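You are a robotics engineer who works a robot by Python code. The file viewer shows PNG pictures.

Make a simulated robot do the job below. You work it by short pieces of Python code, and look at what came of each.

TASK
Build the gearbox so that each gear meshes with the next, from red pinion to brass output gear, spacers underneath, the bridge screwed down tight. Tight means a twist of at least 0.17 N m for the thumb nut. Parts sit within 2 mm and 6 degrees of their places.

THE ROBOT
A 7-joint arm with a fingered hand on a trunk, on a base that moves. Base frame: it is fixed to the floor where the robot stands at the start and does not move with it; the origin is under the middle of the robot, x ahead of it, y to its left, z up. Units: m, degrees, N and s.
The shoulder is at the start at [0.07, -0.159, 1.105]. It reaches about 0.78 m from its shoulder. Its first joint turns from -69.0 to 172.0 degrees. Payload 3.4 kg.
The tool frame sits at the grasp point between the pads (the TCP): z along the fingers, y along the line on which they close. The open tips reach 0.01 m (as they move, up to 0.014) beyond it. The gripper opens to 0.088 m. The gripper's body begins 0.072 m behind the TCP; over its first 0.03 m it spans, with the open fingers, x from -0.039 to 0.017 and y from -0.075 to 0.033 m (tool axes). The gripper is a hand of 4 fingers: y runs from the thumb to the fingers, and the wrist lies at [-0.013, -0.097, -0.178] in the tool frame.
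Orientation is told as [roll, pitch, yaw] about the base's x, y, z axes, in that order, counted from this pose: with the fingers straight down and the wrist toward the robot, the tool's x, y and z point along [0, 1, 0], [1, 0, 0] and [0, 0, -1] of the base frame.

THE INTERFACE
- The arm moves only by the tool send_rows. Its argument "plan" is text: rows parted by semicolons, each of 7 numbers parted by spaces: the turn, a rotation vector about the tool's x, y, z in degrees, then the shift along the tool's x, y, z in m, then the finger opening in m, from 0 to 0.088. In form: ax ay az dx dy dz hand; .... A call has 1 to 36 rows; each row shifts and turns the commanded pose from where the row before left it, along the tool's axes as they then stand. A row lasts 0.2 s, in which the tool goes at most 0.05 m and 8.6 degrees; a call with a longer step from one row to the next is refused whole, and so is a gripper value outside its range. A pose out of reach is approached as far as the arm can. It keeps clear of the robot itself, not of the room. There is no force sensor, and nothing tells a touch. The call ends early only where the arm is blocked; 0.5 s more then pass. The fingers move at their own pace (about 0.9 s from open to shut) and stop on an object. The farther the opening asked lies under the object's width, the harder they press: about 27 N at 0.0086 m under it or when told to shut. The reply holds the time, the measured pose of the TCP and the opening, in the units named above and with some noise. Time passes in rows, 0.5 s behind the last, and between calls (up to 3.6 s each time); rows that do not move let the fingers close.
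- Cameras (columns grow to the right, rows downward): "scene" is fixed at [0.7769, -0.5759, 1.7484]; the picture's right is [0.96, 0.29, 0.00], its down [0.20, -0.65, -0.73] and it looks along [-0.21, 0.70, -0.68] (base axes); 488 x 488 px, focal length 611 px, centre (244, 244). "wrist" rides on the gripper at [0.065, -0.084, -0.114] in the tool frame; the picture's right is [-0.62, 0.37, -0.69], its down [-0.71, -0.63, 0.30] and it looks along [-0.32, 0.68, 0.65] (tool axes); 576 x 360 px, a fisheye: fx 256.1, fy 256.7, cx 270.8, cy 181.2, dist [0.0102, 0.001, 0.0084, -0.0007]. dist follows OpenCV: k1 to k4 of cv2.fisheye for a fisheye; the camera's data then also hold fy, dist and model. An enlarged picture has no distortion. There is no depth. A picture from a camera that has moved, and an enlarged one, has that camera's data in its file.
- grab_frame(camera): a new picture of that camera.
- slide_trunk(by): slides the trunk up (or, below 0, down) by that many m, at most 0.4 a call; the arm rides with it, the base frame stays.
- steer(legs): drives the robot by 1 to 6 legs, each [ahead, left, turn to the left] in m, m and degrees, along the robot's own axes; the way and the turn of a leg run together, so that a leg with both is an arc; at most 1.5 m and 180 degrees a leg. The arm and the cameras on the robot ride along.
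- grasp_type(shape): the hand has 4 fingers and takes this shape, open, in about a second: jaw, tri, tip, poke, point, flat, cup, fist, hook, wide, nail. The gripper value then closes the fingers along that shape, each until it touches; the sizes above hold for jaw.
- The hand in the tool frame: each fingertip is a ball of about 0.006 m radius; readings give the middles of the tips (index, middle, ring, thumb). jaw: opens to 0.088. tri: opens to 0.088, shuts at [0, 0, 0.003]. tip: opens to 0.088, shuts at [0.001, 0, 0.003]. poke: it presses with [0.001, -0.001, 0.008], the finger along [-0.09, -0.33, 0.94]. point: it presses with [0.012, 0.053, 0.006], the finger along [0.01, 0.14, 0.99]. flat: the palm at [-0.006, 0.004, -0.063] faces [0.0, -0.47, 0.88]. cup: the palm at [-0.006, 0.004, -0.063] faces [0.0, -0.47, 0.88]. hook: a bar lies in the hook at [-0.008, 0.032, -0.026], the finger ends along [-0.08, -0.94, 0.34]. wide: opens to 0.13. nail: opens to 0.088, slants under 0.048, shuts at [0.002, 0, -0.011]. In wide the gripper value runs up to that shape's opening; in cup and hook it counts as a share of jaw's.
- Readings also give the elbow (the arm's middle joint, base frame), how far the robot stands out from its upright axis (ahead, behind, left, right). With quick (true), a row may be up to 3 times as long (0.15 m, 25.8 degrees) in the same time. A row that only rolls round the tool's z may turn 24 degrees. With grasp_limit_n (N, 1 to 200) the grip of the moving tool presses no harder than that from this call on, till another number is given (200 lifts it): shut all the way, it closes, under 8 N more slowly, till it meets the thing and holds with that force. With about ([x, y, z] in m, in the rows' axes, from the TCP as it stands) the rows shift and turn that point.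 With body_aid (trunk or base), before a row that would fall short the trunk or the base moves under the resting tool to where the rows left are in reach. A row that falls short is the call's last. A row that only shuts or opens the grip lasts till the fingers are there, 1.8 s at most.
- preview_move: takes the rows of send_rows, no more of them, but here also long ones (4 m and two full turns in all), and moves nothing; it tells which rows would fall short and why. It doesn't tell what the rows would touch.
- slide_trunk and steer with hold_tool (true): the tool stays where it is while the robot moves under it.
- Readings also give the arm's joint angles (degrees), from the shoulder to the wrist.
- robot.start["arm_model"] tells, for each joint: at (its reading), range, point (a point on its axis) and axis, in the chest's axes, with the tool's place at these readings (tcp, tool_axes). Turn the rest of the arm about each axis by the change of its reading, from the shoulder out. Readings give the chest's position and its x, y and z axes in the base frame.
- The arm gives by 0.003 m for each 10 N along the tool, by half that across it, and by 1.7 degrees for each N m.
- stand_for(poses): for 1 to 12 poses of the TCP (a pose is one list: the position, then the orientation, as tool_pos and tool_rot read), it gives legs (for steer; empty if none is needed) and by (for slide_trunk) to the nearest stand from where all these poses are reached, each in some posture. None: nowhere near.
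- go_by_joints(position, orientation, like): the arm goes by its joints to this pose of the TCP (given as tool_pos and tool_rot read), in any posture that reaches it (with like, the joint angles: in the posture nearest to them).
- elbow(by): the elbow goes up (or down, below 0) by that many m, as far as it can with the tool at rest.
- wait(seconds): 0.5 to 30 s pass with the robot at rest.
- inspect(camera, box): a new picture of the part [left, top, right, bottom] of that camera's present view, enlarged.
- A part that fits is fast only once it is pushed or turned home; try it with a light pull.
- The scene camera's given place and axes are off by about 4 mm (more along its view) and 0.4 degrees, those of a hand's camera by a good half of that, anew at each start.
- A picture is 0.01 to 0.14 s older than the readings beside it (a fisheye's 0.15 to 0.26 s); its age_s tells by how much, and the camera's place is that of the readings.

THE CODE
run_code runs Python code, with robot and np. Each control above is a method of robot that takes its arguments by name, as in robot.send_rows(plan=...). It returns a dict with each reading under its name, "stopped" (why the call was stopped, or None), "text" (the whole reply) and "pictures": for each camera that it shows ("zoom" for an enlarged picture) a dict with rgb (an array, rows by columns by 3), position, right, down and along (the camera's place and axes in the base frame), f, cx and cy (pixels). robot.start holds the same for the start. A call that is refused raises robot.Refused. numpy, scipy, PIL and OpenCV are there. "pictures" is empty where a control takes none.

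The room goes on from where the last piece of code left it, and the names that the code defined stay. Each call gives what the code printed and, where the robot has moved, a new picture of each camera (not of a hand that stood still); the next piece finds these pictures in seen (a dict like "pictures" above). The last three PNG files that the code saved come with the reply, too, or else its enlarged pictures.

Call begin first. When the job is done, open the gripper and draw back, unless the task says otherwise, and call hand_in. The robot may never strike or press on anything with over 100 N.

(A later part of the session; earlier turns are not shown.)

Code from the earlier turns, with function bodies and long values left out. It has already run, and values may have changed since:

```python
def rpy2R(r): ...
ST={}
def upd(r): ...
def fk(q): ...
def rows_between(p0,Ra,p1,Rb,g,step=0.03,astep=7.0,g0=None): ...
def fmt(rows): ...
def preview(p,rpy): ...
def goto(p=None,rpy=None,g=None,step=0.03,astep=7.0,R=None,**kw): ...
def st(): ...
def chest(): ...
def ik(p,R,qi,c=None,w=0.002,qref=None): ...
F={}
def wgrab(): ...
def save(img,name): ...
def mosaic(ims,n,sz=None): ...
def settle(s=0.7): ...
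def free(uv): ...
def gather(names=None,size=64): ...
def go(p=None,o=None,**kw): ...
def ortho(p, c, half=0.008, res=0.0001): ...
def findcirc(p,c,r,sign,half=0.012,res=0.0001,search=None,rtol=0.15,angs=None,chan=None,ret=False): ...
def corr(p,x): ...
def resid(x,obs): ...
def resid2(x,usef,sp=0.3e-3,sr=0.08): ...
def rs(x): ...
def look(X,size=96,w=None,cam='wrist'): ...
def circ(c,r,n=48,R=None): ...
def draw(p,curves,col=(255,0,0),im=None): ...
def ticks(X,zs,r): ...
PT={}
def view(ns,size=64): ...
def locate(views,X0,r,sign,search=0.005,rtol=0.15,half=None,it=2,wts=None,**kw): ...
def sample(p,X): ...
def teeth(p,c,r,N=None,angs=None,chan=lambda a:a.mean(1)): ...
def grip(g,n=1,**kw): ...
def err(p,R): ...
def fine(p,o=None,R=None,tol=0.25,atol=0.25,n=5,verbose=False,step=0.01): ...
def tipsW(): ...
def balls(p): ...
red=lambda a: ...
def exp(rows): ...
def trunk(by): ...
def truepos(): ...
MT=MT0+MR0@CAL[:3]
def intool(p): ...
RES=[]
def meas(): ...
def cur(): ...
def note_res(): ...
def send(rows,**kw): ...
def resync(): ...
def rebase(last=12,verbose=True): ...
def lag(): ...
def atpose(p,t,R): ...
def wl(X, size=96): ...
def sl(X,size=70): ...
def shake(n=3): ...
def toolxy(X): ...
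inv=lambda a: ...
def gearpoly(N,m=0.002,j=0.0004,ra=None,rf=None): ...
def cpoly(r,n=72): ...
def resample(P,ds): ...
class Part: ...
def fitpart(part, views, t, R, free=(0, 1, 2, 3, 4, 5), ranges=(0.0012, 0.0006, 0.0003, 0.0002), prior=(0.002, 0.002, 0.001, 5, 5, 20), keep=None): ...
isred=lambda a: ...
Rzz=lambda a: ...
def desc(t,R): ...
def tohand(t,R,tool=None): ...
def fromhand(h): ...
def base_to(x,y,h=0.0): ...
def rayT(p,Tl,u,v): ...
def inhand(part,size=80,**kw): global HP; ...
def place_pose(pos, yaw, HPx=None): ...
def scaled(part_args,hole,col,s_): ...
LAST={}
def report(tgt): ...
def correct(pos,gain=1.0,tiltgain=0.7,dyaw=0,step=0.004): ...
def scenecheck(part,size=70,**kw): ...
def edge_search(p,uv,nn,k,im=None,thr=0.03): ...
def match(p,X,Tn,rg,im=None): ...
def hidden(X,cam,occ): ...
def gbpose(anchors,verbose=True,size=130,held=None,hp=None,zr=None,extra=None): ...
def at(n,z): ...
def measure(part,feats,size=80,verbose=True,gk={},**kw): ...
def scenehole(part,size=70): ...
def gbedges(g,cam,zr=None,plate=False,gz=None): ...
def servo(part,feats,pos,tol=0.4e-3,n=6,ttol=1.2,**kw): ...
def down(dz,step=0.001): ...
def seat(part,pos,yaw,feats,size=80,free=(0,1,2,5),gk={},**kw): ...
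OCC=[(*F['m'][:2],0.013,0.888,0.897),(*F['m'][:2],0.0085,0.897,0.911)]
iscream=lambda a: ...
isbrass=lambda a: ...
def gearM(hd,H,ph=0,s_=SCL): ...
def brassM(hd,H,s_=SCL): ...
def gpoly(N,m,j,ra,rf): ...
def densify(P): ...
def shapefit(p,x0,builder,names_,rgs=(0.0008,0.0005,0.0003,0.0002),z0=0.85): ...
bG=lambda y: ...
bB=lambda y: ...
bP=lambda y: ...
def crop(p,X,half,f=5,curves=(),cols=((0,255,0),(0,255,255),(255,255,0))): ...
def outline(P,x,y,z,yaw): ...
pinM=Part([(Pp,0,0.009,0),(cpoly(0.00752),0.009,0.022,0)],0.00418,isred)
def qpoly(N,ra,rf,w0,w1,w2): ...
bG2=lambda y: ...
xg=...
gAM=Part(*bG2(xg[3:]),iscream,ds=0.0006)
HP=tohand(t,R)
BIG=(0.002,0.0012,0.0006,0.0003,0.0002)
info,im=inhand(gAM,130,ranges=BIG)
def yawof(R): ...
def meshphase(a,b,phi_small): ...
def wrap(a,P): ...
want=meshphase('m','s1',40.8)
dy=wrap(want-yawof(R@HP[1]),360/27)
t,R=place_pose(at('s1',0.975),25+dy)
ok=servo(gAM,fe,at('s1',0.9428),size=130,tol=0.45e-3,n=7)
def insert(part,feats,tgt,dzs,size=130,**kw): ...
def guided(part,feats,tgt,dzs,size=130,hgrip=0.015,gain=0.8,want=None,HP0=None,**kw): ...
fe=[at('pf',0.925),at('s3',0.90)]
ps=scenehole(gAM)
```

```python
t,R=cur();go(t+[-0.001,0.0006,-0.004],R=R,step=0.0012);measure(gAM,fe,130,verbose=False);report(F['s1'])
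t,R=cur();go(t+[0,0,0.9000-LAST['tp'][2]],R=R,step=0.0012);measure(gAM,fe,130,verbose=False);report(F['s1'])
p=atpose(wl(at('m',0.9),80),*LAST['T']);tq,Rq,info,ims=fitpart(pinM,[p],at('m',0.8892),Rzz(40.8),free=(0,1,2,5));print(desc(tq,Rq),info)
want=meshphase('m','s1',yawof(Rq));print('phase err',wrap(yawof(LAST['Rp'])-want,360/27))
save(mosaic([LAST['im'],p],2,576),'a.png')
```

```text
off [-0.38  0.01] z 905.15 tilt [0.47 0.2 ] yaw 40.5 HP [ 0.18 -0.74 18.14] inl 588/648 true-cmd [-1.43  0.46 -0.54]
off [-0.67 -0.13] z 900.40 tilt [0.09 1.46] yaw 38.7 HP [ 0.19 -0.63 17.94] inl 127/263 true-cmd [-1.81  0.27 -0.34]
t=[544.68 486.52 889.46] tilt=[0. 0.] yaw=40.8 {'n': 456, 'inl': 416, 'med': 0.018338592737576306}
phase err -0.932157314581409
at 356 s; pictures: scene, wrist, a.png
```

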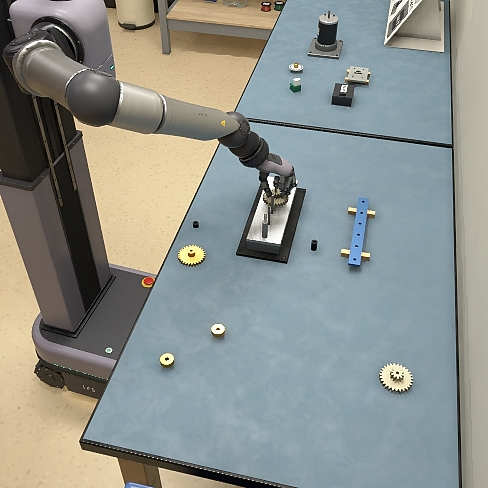

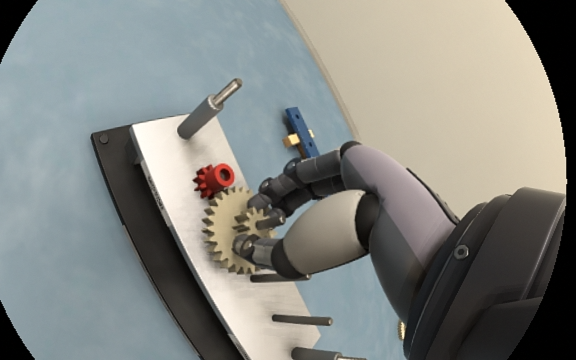

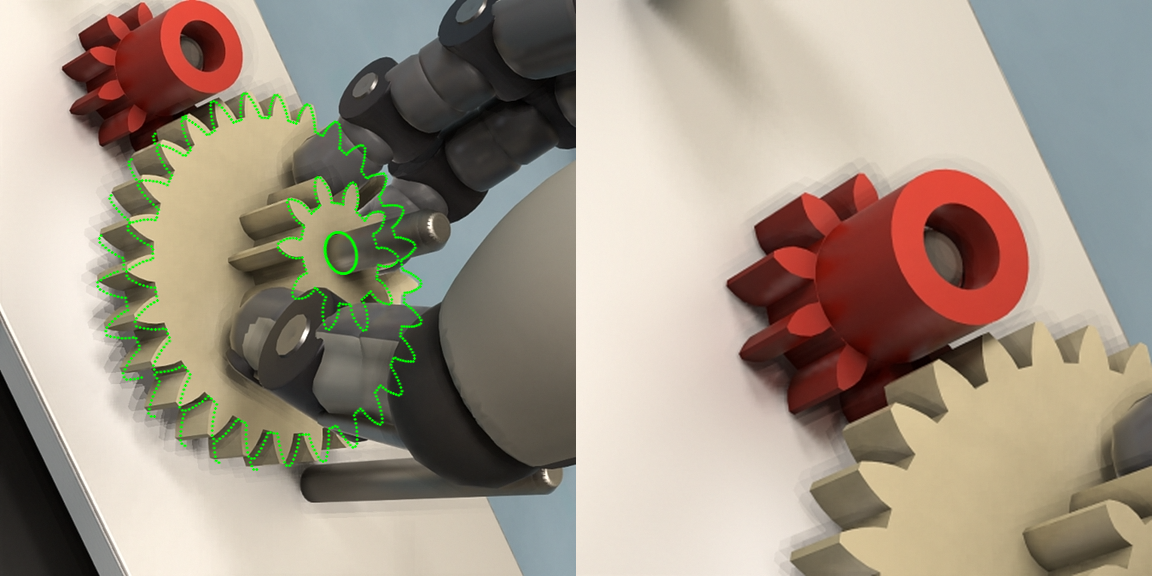

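```python
def fitmulti(part,views,t,R,dys=(0,),good=0.75,**kw):
    best=None
    for dy in dys:
        o=fitpart(part,views,t,R@Rzz(dy),**kw)
        if best is None or o[2]['inl']>best[2]['inl']: best=o
        if best[2]['inl']>good*getattr(part,'ninl',1e9): break
    part.ninl=max(best[2]['inl'],0.9*getattr(part,'ninl',0));return best
def inhand(part,size=80,dys=(0,3,-3,6,-6,9,-9),**kw):
    global HP
    t,R=fromhand(HP);p=wl(t+R[:,2]*part.H*0.5,size);t,R,info,ims=fitmulti(part,[p],t,R,dys,**kw);HP=tohand(t,R);LAST['p']=p
    return info,ims[0]
gAM.ninl=600
measure(gAM,fe,130,verbose=False,ranges=BIG);report(F['s1']);print('phase err',wrap(yawof(LAST['Rp'])-want,360/27),ST['fingertips'])
save(LAST['im'],'a.png')
```

```text
off [-0.56  0.31] z 900.12 tilt [0.44 0.09] yaw 37.7 HP [ 0.52 -0.37 18.26] inl 574/618 true-cmd [-1.79  0.3  -0.3 ]
phase err -2.023516601779252 [[0.0069, 0.0143, 0.0032], [-0.0071, 0.0117, 0.0039], [-0.0216, -0.0044, -0.0552], [0.0009, -0.0141, 0.0022]]
at 356 s; pictures: scene, wrist, a.png
```

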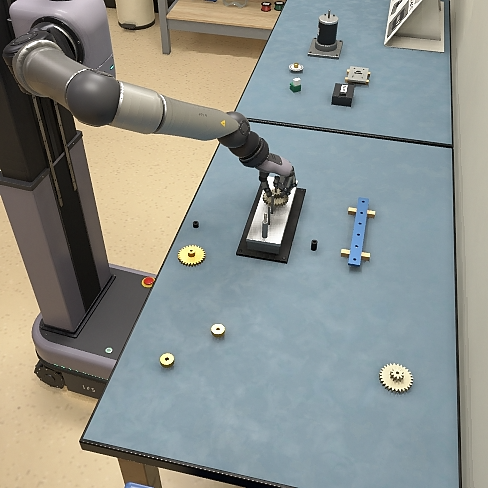

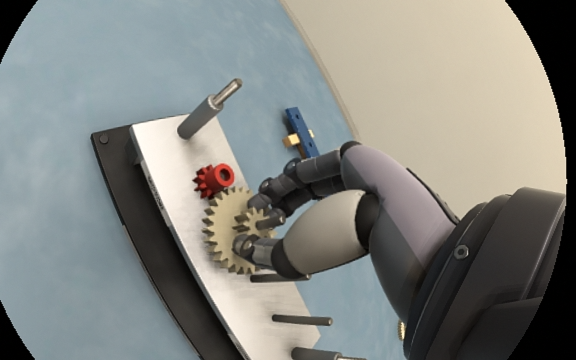

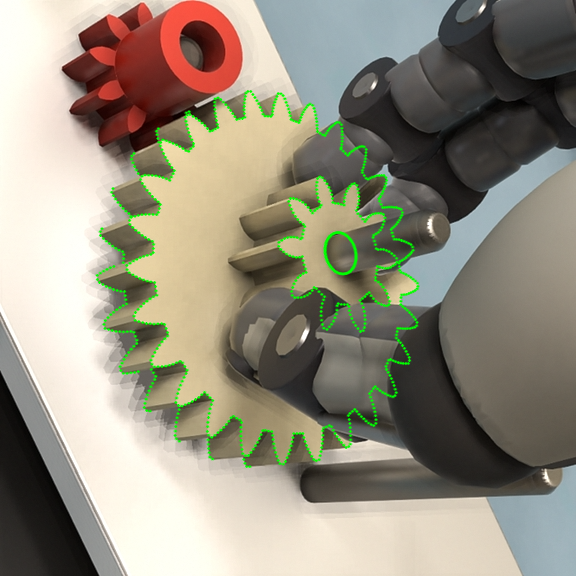

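```python
def turn(dy,d=(0,0,0),step=0.0012,astep=4):
    t,R=cur();Rn=Rzz(dy)@R;go(t+R@HP[0]+np.array(d)-Rn@HP[0],R=Rn,step=step,astep=astep)
def phase(part,feats,tgt,want,tol=0.5,n=4,size=130,**kw):
    for i in range(n):
        e=wrap(yawof(LAST['Rp'])-want,360/27);print('phase err %.2f'%e)
        if abs(e)<tol: return True
        turn(-e*0.9);measure(part,feats,size,verbose=False,ranges=BIG,**kw);report(tgt)
    return abs(wrap(yawof(LAST['Rp'])-want,360/27))<tol
if phase(gAM,fe,F['s1'],want):
    insert(gAM,fe,F['s1'],(0.002,0.002,0.003),ranges=BIG)
print(wrap(yawof(LAST['Rp'])-want,360/27))
save(LAST['im'],'a.png')
```

```text
phase err -2.02
off [-0.57  0.04] z 899.26 tilt [0.73 0.49] yaw 40.8 HP [ 0.26 -0.66 18.19] inl 584/631 true-cmd [-1.67  0.37 -1.22]
phase err 1.11
off [-0.57 -0.02] z 899.46 tilt [0.78 0.4 ] yaw 41.9 HP [-0.07 -0.71 18.26] inl 607/641 true-cmd [-1.75  0.58 -0.95]
phase err 2.25
off [-0.36 -0.04] z 899.61 tilt [0.43 0.38] yaw 39.8 HP [ 0.08 -0.86 18.27] inl 579/627 true-cmd [-1.48  0.48 -0.79]
phase err 0.11
off [-0.51  0.08] z 897.50 tilt [0.69 0.41] yaw 39.0 HP [ 0.19 -0.84 18.1 ] inl 590/631 true-cmd [-1.62  0.51 -1.07]
off [-0.74  0.14] z 895.87 tilt [0.39 0.43] yaw 38.1 HP [-0.5  -0.51 17.96] inl 601/646 true-cmd [-2.43  1.05 -0.85]
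off [-0.53 -0.04] z 892.84 tilt [ 0.51 -0.  ] yaw 38.2 HP [-0.23 -0.6  18.06] inl 570/619 true-cmd [-2.02  0.66 -0.76]
-1.5272713077895927
at 364 s; pictures: scene, wrist, a.png
```

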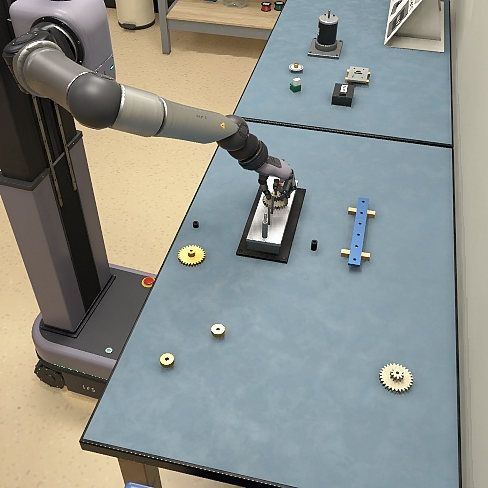

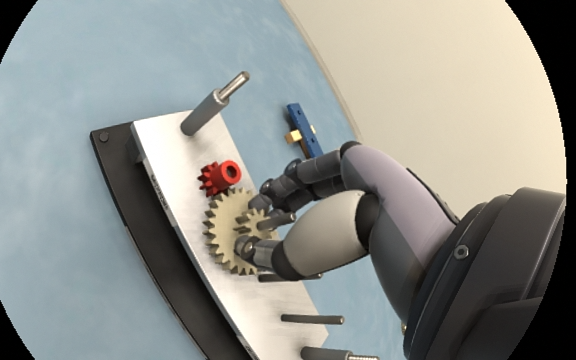

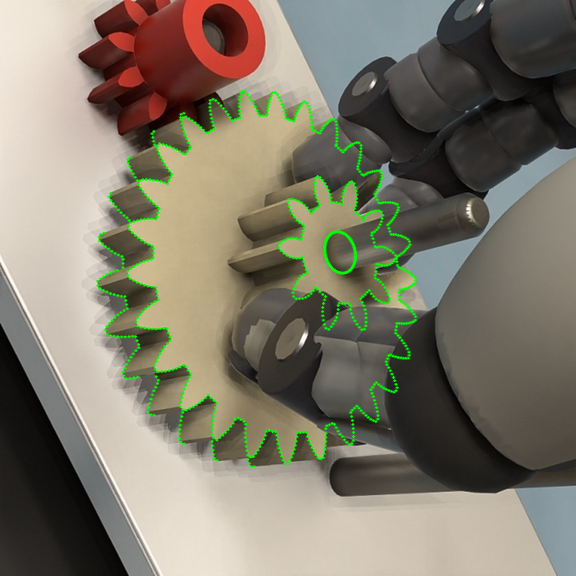

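```python
insert(gAM,fe,F['s1'],(0.002,0.0015),ranges=BIG)
yA=yawof(LAST['Rp'])
grip(0.04,3);down(-0.012,0.003);down(-0.05,0.008)
OCC+= [(*F['s1'][:2],0.0295,0.888,0.897),(*F['s1'][:2],0.0125,0.897,0.909)]
def seat(part,pos,yaw,feats,size=80,free=(0,1,2,3,4,5),gk={},dys=(0,3,-3,6,-6),**kw):
    settle(0.5);Tt,ims=gbpose(feats,verbose=False,**gk);p=atpose(wl(np.array(pos)+[0,0,part.H/2],size),*Tt)
    t,R,info,im=fitmulti(part,[p],pos,Rzz(yaw),dys,free=free,ranges=BIG,**kw);print('seat',((t-pos)*1000).round(2),desc(t,R),info,LAST['gb']);return t,R,p,im[0]
tA,RA,p1,im1=seat(gAM,at('s1',0.8892),yA,fe,130)
tq,Rq,p2,im2=seat(pinM,at('m',0.8892),41,fe,80)
print('mesh err',wrap(yawof(RA)-meshphase('m','s1',yawof(Rq)),360/27))
ps=sl(at('s1',0.9),70)
save(mosaic([p1,p2,ps],3,500),'a.png')
```

```text
off [-0.5  -0.04] z 891.06 tilt [0.42 0.03] yaw 38.3 HP [-0.31 -0.64 18.05] inl 582/628 true-cmd [-1.99  0.75 -0.56]
off [-0.38  0.09] z 889.43 tilt [ 0.02 -0.01] yaw 38.6 HP [-0.7  -0.59 17.97] inl 571/633 true-cmd [-2.09  1.21 -0.77]
seat [-0.55  0.24  0.76] t=[546.58 449.64 889.96] tilt=[-0.05  0.05] yaw=38.9 {'n': 782, 'inl': 678, 'med': 0.023388938910565343} gb n=425 inl=404 d=[-0.16  0.49 -1.2 ] rot=[ 0.19 -0.34  0.01] sd=[0.07 0.05 0.08]
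seat [ 0.02  0.08 -0.09] t=[544.88 486.59 889.11] tilt=[0.13 0.01] yaw=40.7 {'n': 511, 'inl': 459, 'med': 0.021009995423284605} gb n=423 inl=393 d=[-0.96  1.03 -0.96] rot=[ 0.18 -0.33  0.03] sd=[0.08 0.06 0.08]
mesh err -0.7861354102759384
at 372 s; pictures: scene, wrist, a.png
```

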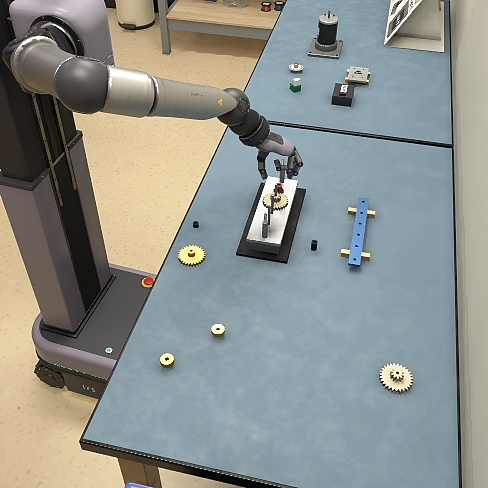

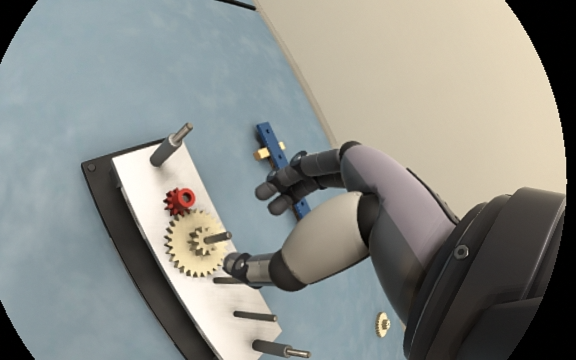

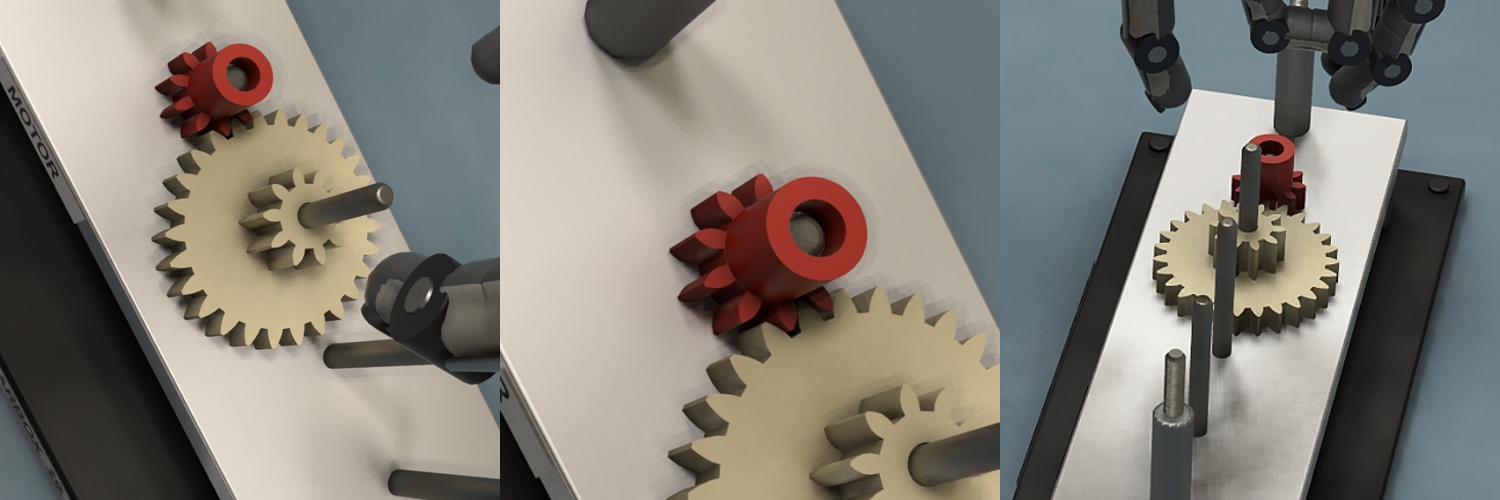

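```python
gAM=scaled(*bG2(xg[3:])[:1],bG2(xg[3:])[1],iscream,1.004);gAM=Part(gAM.prisms,gAM.hole,iscream,ds=0.0006);gAM.ninl=600
t,R=cur();go([0.52,0.40,1.02],[0,0,0],step=0.015)
base_to(0.0,0.68)
go([0.42,0.40,1.02],[0,0,0],step=0.025);shake(3);rebase()
grip(0.03,2)
go([*PT['spS'][:2],0.95],[0,0,0],step=0.02);go([*PT['spS'][:2],0.895],[0,0,0],step=0.01);settle();rebase();st()
pS=wl(PT['spS'],64);XS,e,rr,sc,vis=locate([pS],PT['spS'],0.0031,1);print(XS,sc)
bS=lambda y:([(cpoly(y[1]),0,y[0],0)],y[2])
xs=shapefit(pS,[XS[0],XS[1],0.001,0.011,0.0065,0.0031],bS,['H','r','hole'])
anyc=lambda a:np.ones(a.shape[:2],bool)
spSM=Part(*bS(xs[3:]),anyc,ds=0.00025)
t,R,info,ims=fitpart(spSM,[pS],[xs[0],xs[1],0.85],np.eye(3),free=(0,1,2,3,4));print(desc(t,R),info)
save(ims[0],'a.png')
```

```text
base [0.0005, 0.6747, -0.8] [0.5117, 0.5418, 1.0201] [0.2, 0.1, 0.4]
rebase 8 [ 0.1  -0.74 -0.08] [ 0.11 -0.19 -0.05] sd [0.68 0.74 0.51] [0.15 0.09 0.19]
rebase 10 [ 0.06 -0.17 -0.17] [-0.05 -0.    0.02] sd [0.63 0.78 0.58] [0.17 0.08 0.18]
{'time': 388.2, 'tool_pos': [0.3887, 0.3637, 0.8939], 'tool_rot': [-0.3, 0.0, 0.1], 'finger_gap': 0.0309, 'joint angles': [130.4, 107.3, 30.4, 127.8, -133.0, -49.5, 36.3], 'elbow': [0.0244, 0.2458, 1.1274], 'robot x, y, heading': [0.0005, 0.6747, -0.8], 'chest position': [-0.0024, 0.6744, 1.1908]}
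[0.3884 0.3664 0.8612] [0.85]
{'x': 388.79, 'y': 366.19, 'yaw': 1.0, 'H': 10.55, 'r': 6.51, 'hole': 3.12} 160 0.010482529171925766
t=[388.83 366.2  849.96] tilt=[-0.05 -0.2 ] yaw=-0.0 {'n': 441, 'inl': 441, 'med': 0.008478676460052788}
at 388 s; pictures: scene, wrist, a.png
```

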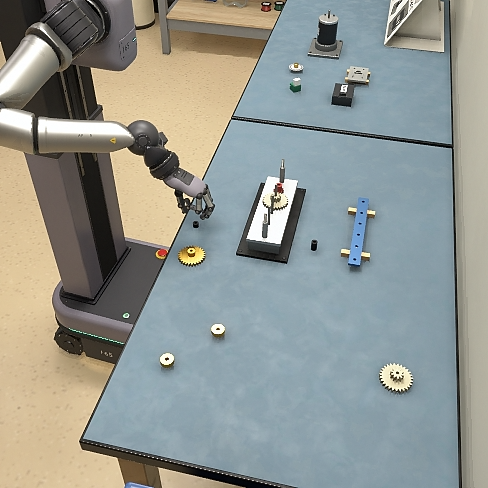

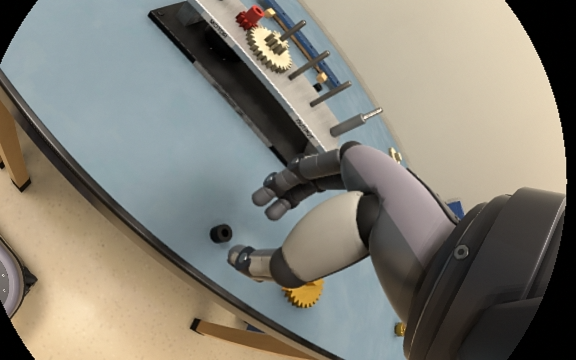

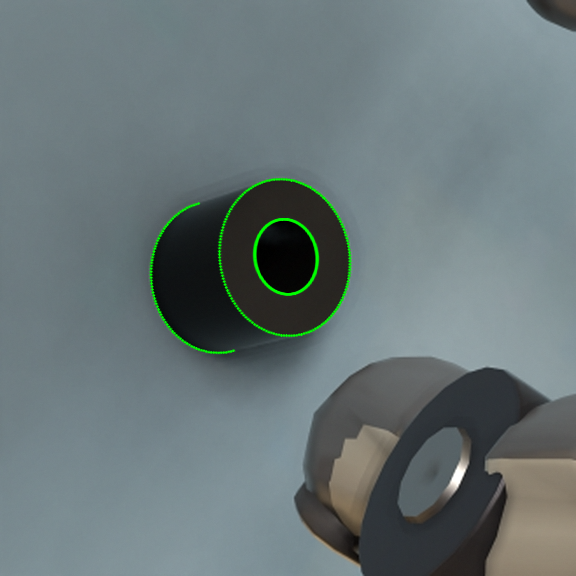

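```python
def pick(part,pos,yawpart,yw,zg,size,pre,force,GC=np.array([0.0008,0.0,0]),zs=(0.017,),free=(0,1,5),lift=True,minin=150):
    global HP
    Ry=rpy2R([0,0,yw]);pos=np.array(pos,float)
    for z in [zg+a for a in zs]+[zg]:
        go([*(pos-Ry@GC)[:2],z],R=Ry,step=0.006);settle(0.5)
        p=wl(pos+[0,0,part.H/2],size);t,R,info,ims=fitpart(part,[p],pos,Rzz(yawpart),free=free,ranges=BIG);print(desc(t,R),info,toolxy(t)*1000,lag())
        if not(info['inl']>minin and np.linalg.norm(toolxy(t)[:2]-GC[:2])<0.0025): save(ims[0],'a.png');raise Exception('part not where expected')
        pos=np.r_[t[:2],pos[2]];yawpart=yawof(R)
    HP=tohand(t,R)
    grip(pre,2,grasp_limit_n=force);grip(0.0,3,grasp_limit_n=force);settle(0.5);print(ST['finger_gap'],ST['fingertips'])
    info,im=inhand(part,size,ranges=BIG,dys=(0,) if len(part.prisms[0][0])==72 else (0,3,-3,6,-6));print('closed',desc(*fromhand(HP)),HP[0]*1000,info);out=[ims[0],im]
    if lift:
        down(-0.012,0.003);down(-0.02,0.01);settle(0.5)
        info,im=inhand(part,size,ranges=BIG,dys=(0,) if len(part.prisms[0][0])==72 else (0,3,-3,6,-6));print('lifted',desc(*fromhand(HP)),HP[0]*1000,info,ST['fingertips']);out.append(im)
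    save(mosaic(out,3,500),'a.png')
pick(spSM,[xs[0],xs[1],0.85],0,0,0.8606,64,0.02,6,free=(0,1))
```

```text
t=[387.9  366.12 850.  ] tilt=[0. 0.] yaw=0.0 {'n': 416, 'inl': 416, 'med': 0.012444737782303981} [ 0.7268 -0.8914 27.5998] (array([-0.4,  0.5, -0.3]), array([-0.3, -0. ,  0.1]))
t=[388.18 366.03 850.  ] tilt=[0. 0.] yaw=0.0 {'n': 437, 'inl': 437, 'med': 0.014101471343708963} [ 0.709   0.2793 10.5988] (array([-0.1, -0.6,  0.7]), array([-0.3, -0. ,  0.1]))
0.0033 [[0.0079, 0.0071, 0.0039], [-0.0078, 0.0056, 0.0033], [-0.0213, -0.0057, -0.0538], [-0.0004, -0.0112, 0.0033]]
closed t=[387.23 365.27 849.76] tilt=[1.28 0.22] yaw=-0.4 [-0.0515 -0.6694 10.8433] {'n': 322, 'inl': 311, 'med': 0.00845183168716338}
lifted t=[387.39 365.03 881.48] tilt=[1.85 1.02] yaw=-1.4 [-0.2863 -0.5068 11.1217] {'n': 321, 'inl': 306, 'med': 0.010807668173744789} [[0.0079, 0.0071, 0.0039], [-0.0078, 0.0056, 0.0033], [-0.0206, -0.0038, -0.0555], [-0.0002, -0.0096, 0.0018]]
at 397 s; pictures: scene, wrist, a.png
```

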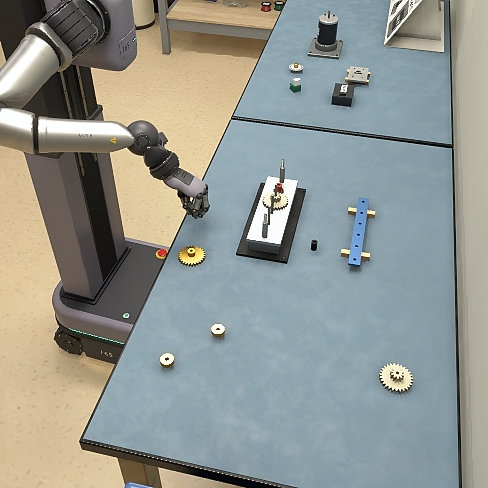

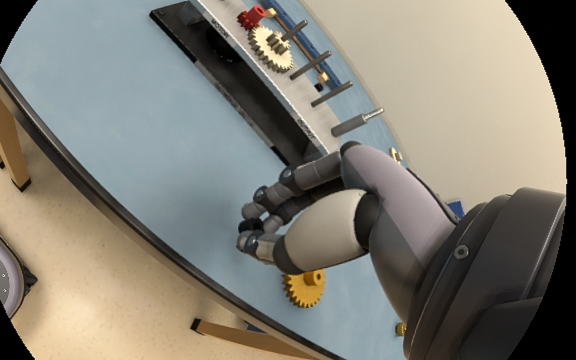

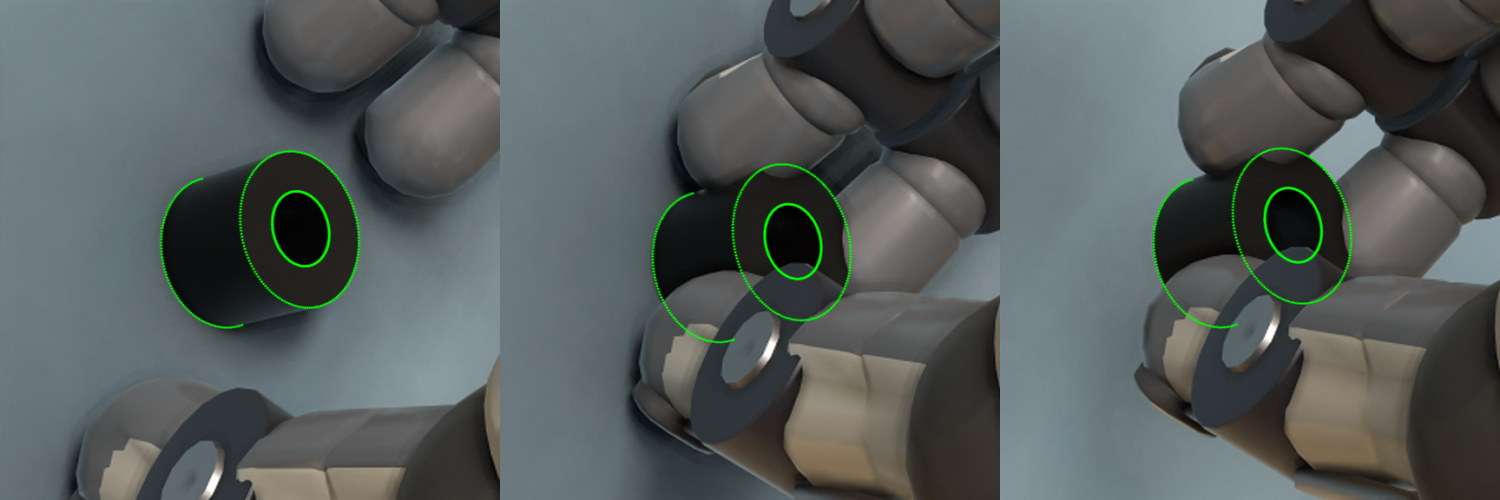

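```python
t,R=cur();go([t[0],t[1],0.99],R=R,step=0.02)
t,R=place_pose(at('s2',0.975),25);go(t,R=R,step=0.02);rebase()
OFF=[np.zeros(3)]
fe=[at('pf',0.925),at('s3',0.915)]
SK=dict(size=64,dys=(0,),free=(0,1,2,3,4),ranges=BIG[1:])
measure(spSM,fe,**SK);report(F['s2'])
correct(at('s2',0.950),step=0.008,tiltgain=1)
measure(spSM,fe,**SK);report(F['s2']);ps=scenehole(spSM)
save(mosaic([LAST['im'],ps]+LAST['ims'],2,576),'a.png')
```

```text
rebase 16 [ 0.24 -0.12 -0.08] [-0.08  0.02  0.06] sd [0.68 0.75 0.77] [0.25 0.07 0.13]
gb n=394 inl=377 d=[ 0.81  0.68 -0.52] rot=[0.27 0.13 0.02] sd=[0.11 0.08 0.09]
off [1.18 0.31] z 974.39 tilt [0.66 0.76] yaw 23.7 HP [-0.61 -0.49 11.12] inl 301/307 true-cmd [ 0.81  0.68 -0.52]
gb n=391 inl=376 d=[-0.11 -0.06 -0.46] rot=[-0.09  0.04 -0.01] sd=[0.07 0.05 0.09]
off [-1.09 -0.83] z 950.23 tilt [-0.01  0.62] yaw 23.6 HP [-0.54 -0.66 10.94] inl 297/305 true-cmd [-0.11 -0.06 -0.46]
scene: hole off [-0.44  0.8   0.  ] score 0.60 depth corr -0.59 [0.09, 0.09]
at 404 s; pictures: scene, wrist, a.png
```

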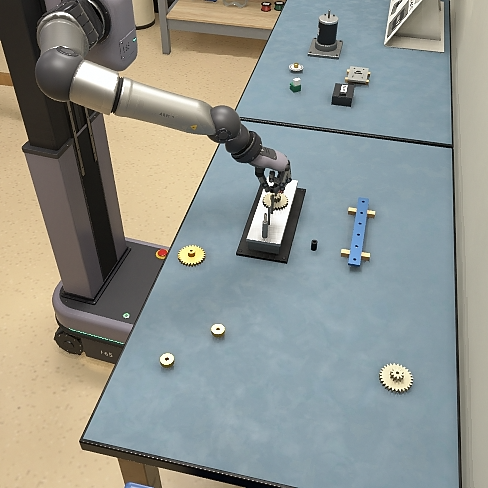

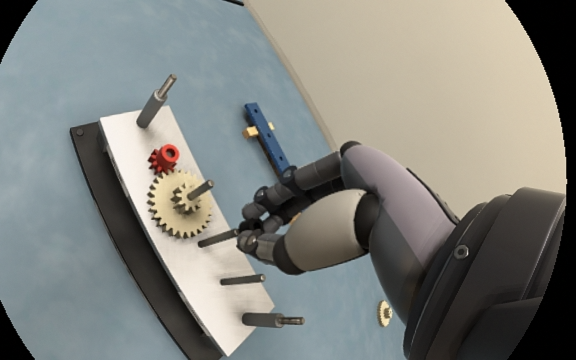

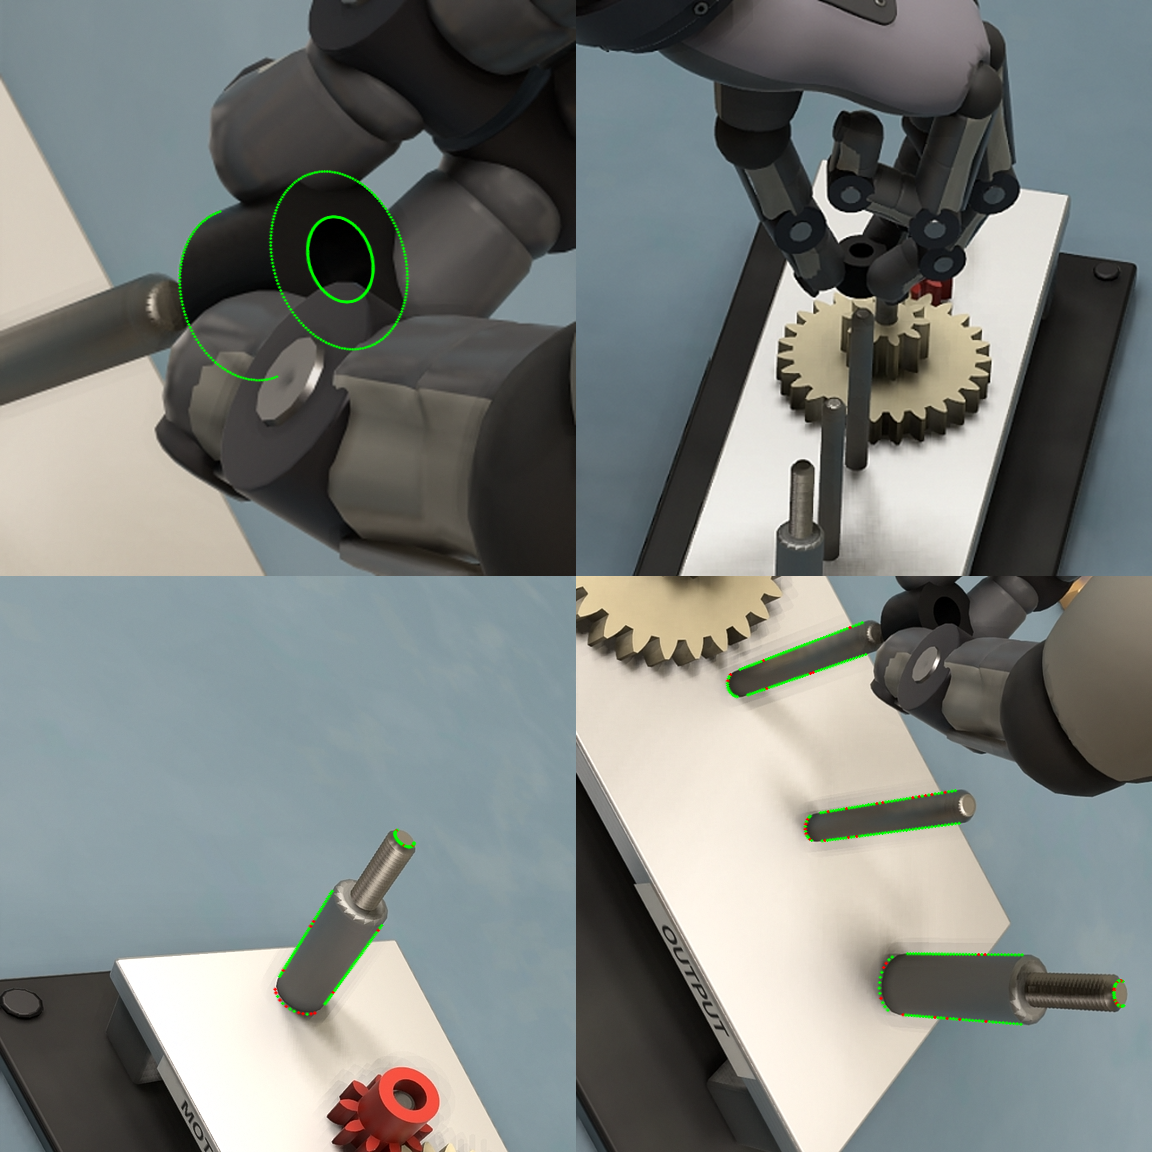

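```python
def rescale(part,s_,ds):
    global HP
    HP=(MT+(HP[0]-MT)*s_,HP[1]);q=Part([(P*s_,a*s_,b*s_,ph) for P,a,b,ph in part.prisms],part.hole*s_,part.col,ds=ds);q.ninl=getattr(part,'ninl',0);return q
spSM=rescale(spSM,0.997,0.00025)
ok=servo(spSM,fe,at('s2',0.9428),tol=0.45e-3,n=7,ttol=1.5,**SK);print(ok);ps=scenehole(spSM)
if ok: insert(spSM,fe,F['s2'],(0.003,0.002,0.003),**SK)
save(mosaic([LAST['im'],sl(LAST['tp'],70)],2,576),'a.png')
```

```text
off [-1.38 -0.88] z 950.55 tilt [-0.03  0.58] yaw 23.6 HP [-0.36 -0.88 10.6 ] inl 289/297 true-cmd [-0.11 -0.18 -0.48]
off [0.76 0.32] z 942.88 tilt [0.17 0.3 ] yaw 23.6 HP [-0.42 -0.88 10.59] inl 291/304 true-cmd [ 0.62  0.19 -0.41]
off [ 0.16 -0.05] z 943.08 tilt [0.11 0.29] yaw 23.6 HP [-0.43 -0.86 10.61] inl 288/298 true-cmd [ 0.57  0.07 -0.11]
True
scene: hole off [-0.09  0.34  0.  ] score 0.60 depth corr -0.18 [0.07, 0.07]
off [0.11 0.29] z 939.41 tilt [0.67 1.39] yaw 23.6 HP [-0.55 -1.06 10.56] inl 292/301 true-cmd [ 0.64  0.6  -0.82]
off [-0.35  0.07] z 937.00 tilt [0.54 1.11] yaw 23.6 HP [-0.41 -1.14 10.52] inl 287/297 true-cmd [ 0.33  0.3  -1.27]
off [-0.26  0.03] z 934.50 tilt [0.84 0.82] yaw 23.6 HP [-0.4  -1.1  10.57] inl 254/273 true-cmd [ 0.38  0.22 -0.71]
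at 411 s; pictures: scene, wrist, a.png
```

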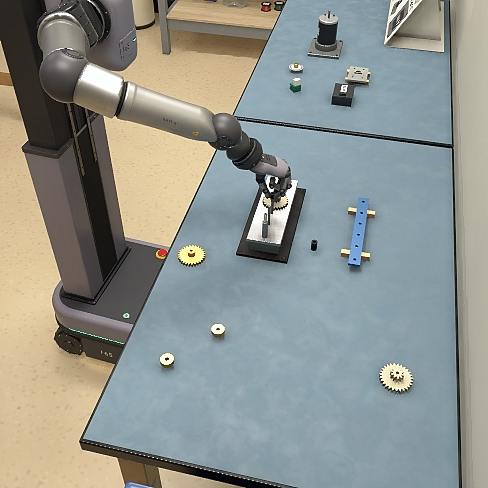

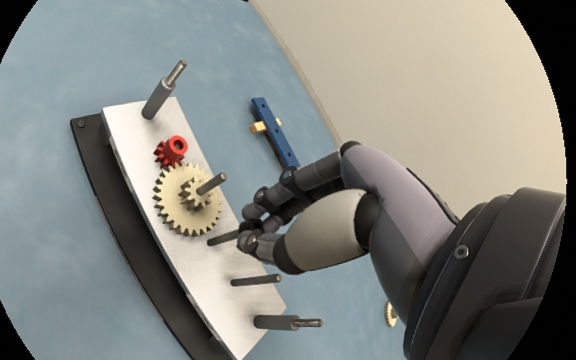

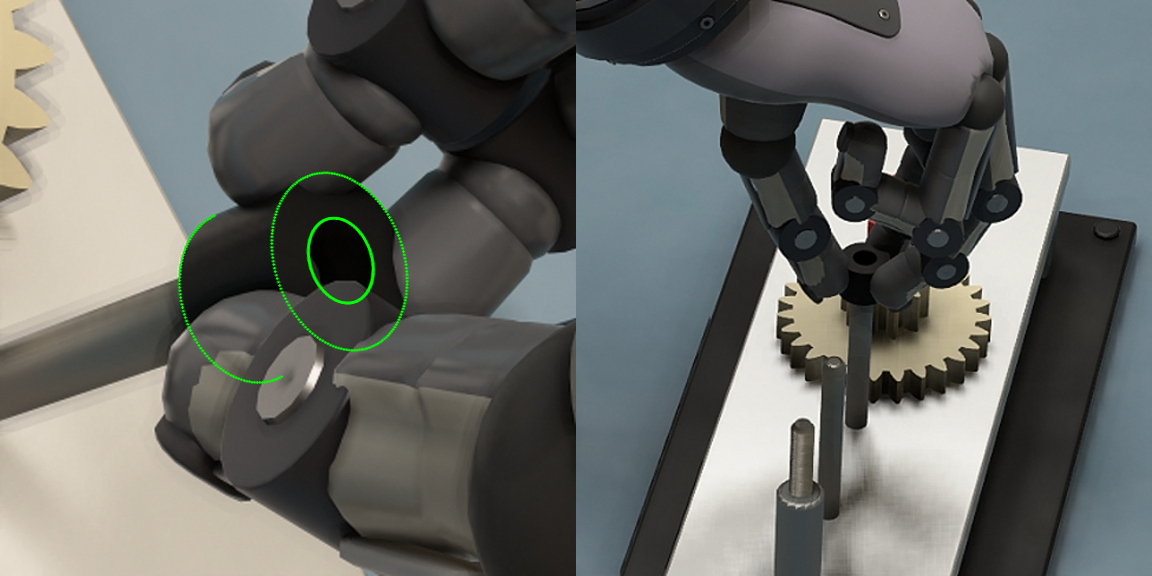

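```python
ok=insert(spSM,fe,F['s2'],(0.005,0.006,0.008,0.008,0.008),**SK)
if ok:
    grip(0.026,3);down(-0.012,0.003);down(-0.055,0.008)
    t1,R1,p1,im1=seat(spSM,at('s2',0.8892),0,fe,64,free=(0,1,2),dys=(0,))
    save(mosaic([im1,sl(at('s2',0.9),70)],2,576),'a.png')
else: save(mosaic([LAST['im'],sl(LAST['tp'],70)],2,576),'a.png')
```

```text
off [ 2.8  -0.25] z 925.35 tilt [ 2.92 -0.96] yaw 23.6 HP [-2.53  1.3  14.8 ] inl 167/191 true-cmd [ 0.22  0.69 -0.7 ]
off [-0.15  0.24] z 923.75 tilt [-0.16 -0.27] yaw 23.6 HP [-0.84 -1.08 10.82] inl 161/188 true-cmd [ 0.26  0.81 -0.2 ]
HELD UP
at 415 s; pictures: scene, wrist, a.png
```

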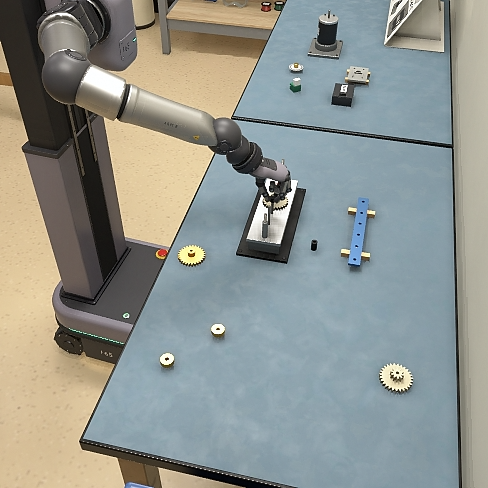

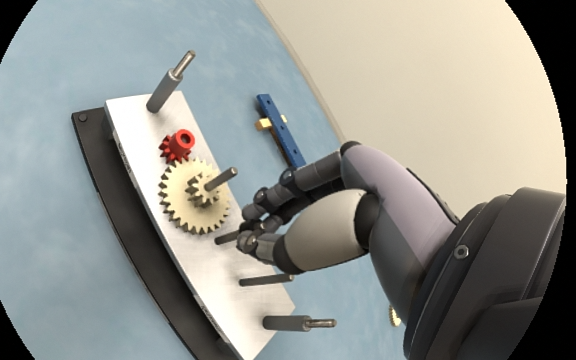

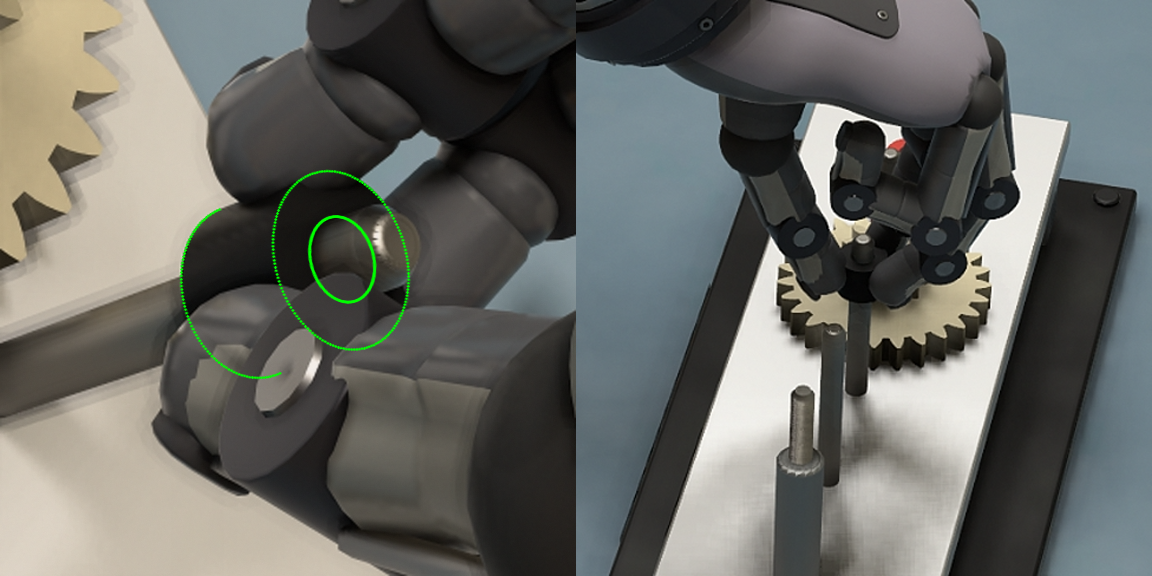

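```python
SK2=dict(size=64,dys=(0,),free=(0,1),ranges=BIG[2:])
ok=insert(spSM,fe,F['s2'],(0.008,0.008,0.008),**SK2)
if ok:
    grip(0.026,3);down(-0.012,0.003);down(-0.055,0.008)
    t1,R1,p1,im1=seat(spSM,at('s2',0.8892),0,fe,64,free=(0,1,2),dys=(0,))
    save(mosaic([im1,sl(at('s2',0.9),70)],2,576),'a.png')
else: save(mosaic([LAST['im'],sl(LAST['tp'],70)],2,576),'a.png')
```

```text
off [0.14 0.13] z 915.51 tilt [-0.15 -0.29] yaw 23.6 HP [-0.83 -1.04 10.82] inl 172/190 true-cmd [ 0.51  0.68 -0.44]
off [0.26 0.17] z 907.31 tilt [-0.12 -0.27] yaw 23.6 HP [-0.86 -1.26 10.81] inl 152/181 true-cmd [ 0.82  0.83 -0.63]
off [0.39 0.14] z 899.76 tilt [-0.16 -0.28] yaw 23.6 HP [-1.25 -1.   10.82] inl 156/184 true-cmd [ 0.55  1.04 -0.18]
seat [ 0.31  0.06 -0.83] t=[549.7  412.34 888.37] tilt=[0. 0.] yaw=0.0 {'n': 309, 'inl': 288, 'med': 0.02292921033116243} gb n=368 inl=351 d=[ 2.4   1.97 -1.14] rot=[-0.07  0.01 -0.02] sd=[0.09 0.07 0.09]
at 427 s; pictures: scene, wrist, a.png
```

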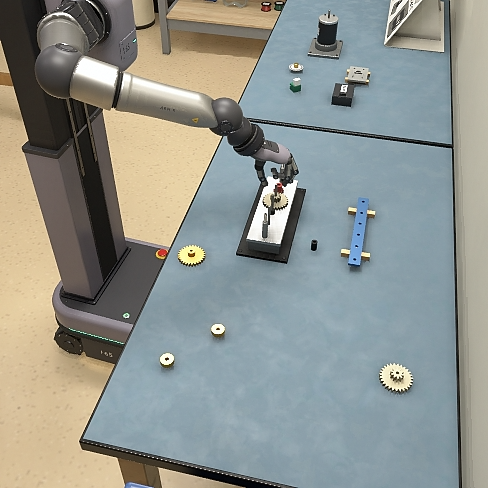

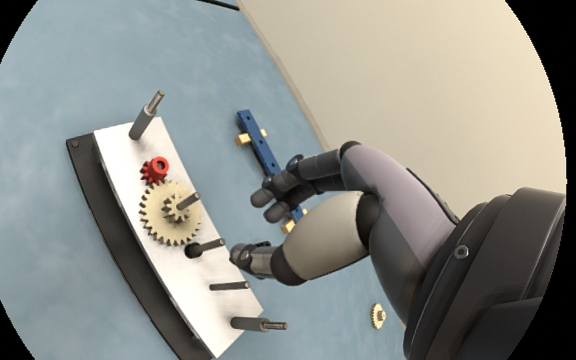

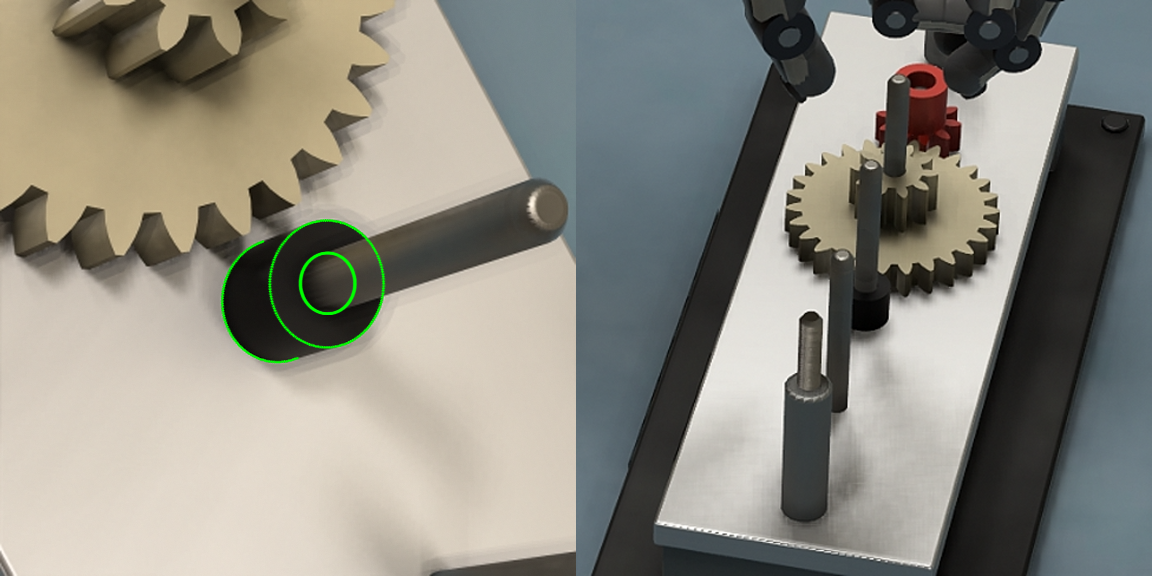

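```python
OCC+=[(*F['s2'][:2],0.007,0.888,0.900)]
print(np.mean(RES[-4:],0)[:3]*1000);rebase(3)
t,R=cur();go([t[0],t[1],1.0],R=R,step=0.02)
grip(0.03,1)
go([*PT['spL'][:2],1.0],[0,0,0],step=0.025);go([*PT['spL'][:2],0.94],[0,0,0],step=0.015);go([*PT['spL'][:2],0.905],[0,0,0],step=0.01);settle();rebase(6);st()
pS=wl(PT['spL']-[0,0,0.008],64);XS,e,rr,sc,vis=locate([pS],PT['spL'],0.0031,1);print(XS,sc)
xl=shapefit(pS,[XS[0],XS[1],0.001,0.021,0.0065,0.0031],bS,['H','r','hole'])
spLM=Part(*bS(xl[3:]),anyc,ds=0.00025)
t,R,info,ims=fitpart(spLM,[pS],[xl[0],xl[1],0.85],np.eye(3),free=(0,1,2,3,4));print(desc(t,R),info)
save(ims[0],'a.png')
```

```text
[1.3522 1.6863 0.3067]
rebase 29 [1.55 2.18 0.32] [0.01 0.13 0.11] sd [0.36 0.39 0.19] [0.04 0.02 0.05]
rebase 33 [ 0.6   0.17 -0.54] [ 0.    0.07 -0.18] sd [0.84 0.33 0.79] [0.03 0.08 0.12]
{'time': 433.2, 'tool_pos': [0.6551, 0.3709, 0.9035], 'tool_rot': [0.0, 0.1, -0.3], 'finger_gap': 0.0289, 'joint angles': [98.4, 39.6, 45.8, 57.8, -71.7, -25.9, 15.7], 'elbow': [0.2925, 0.3529, 1.2063], 'robot x, y, heading': [0.0005, 0.6747, -0.8], 'chest position': [-0.0001, 0.6755, 1.1947]}
[0.6535 0.3709 0.8709] [0.88]
{'x': 653.47, 'y': 370.97, 'yaw': 1.0, 'H': 21.02, 'r': 6.53, 'hole': 3.13} 164 0.009336846997448935
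t=[653.5  370.95 849.94] tilt=[-0.   -0.04] yaw=-0.0 {'n': 431, 'inl': 431, 'med': 0.007637879770585399}
at 433 s; pictures: scene, wrist, a.png
```

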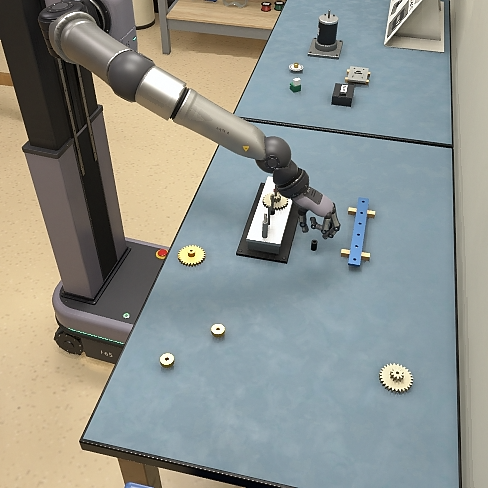

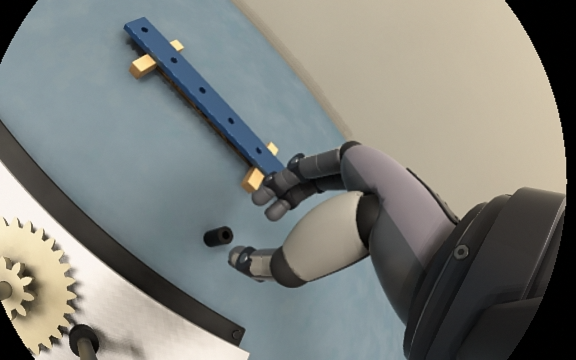

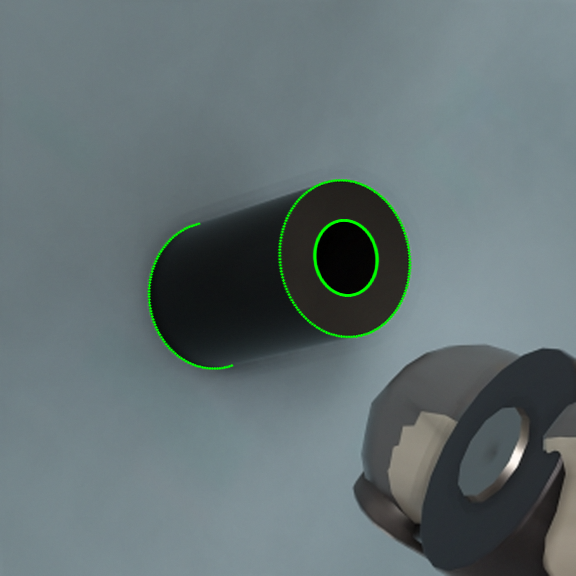

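```python
pick(spLM,[xl[0],xl[1],0.85],0,0,0.8688,64,0.02,6,free=(0,1))
t,R=cur();go([t[0],t[1],1.0],R=R,step=0.02)
t,R=place_pose(at('s3',0.975),27);go(t,R=R,step=0.02)
OFF=[np.zeros(3)]
fe=[at('s1',0.925),at('pn',0.92)]
measure(spLM,fe,**SK);report(F['s3'])
correct(at('s3',0.950),step=0.008,tiltgain=1)
measure(spLM,fe,**SK);report(F['s3']);ps=scenehole(spLM)
save(mosaic([LAST['im'],ps]+LAST['ims'],2,576),'b.png')
```

```text
t=[652.79 371.43 850.  ] tilt=[0. 0.] yaw=0.0 {'n': 367, 'inl': 352, 'med': 0.01644329812154465} [ 1.2627 -0.6808 35.8   ] (array([ 0.8, -0.6, -0.5]), array([ 0. ,  0.1, -0.3]))
t=[655.23 370.54 850.  ] tilt=[0. 0.] yaw=0.0 {'n': 343, 'inl': 328, 'med': 0.04310887216830998} [-0.0952  2.4487 18.799 ] (array([ 0.6, -0.1, -1.5]), array([ 0.3, -0.1,  0.2]))
Traceback (most recent call last):
  File "code67", line 2, in <module>
    pick(spLM,[xl[0],xl[1],0.85],0,0,0.8688,64,0.02,6,free=(0,1))
    ~~~~^^^^^^^^^^^^^^^^^^^^^^^^^^^^^^^^^^^^^^^^^^^^^^^^^^^^^^^^^
  File "code61", line 8, in pick
    if not(info['inl']>minin and np.linalg.norm(toolxy(t)[:2]-GC[:2])<0.0025): save(ims[0],'a.png');raise Exception('part not where expected')
                                                                                                    ^^^^^^^^^^^^^^^^^^^^^^^^^^^^^^^^^^^^^^^^^^
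Exception: part not where expected
at 437 s; pictures: scene, wrist, a.png
```

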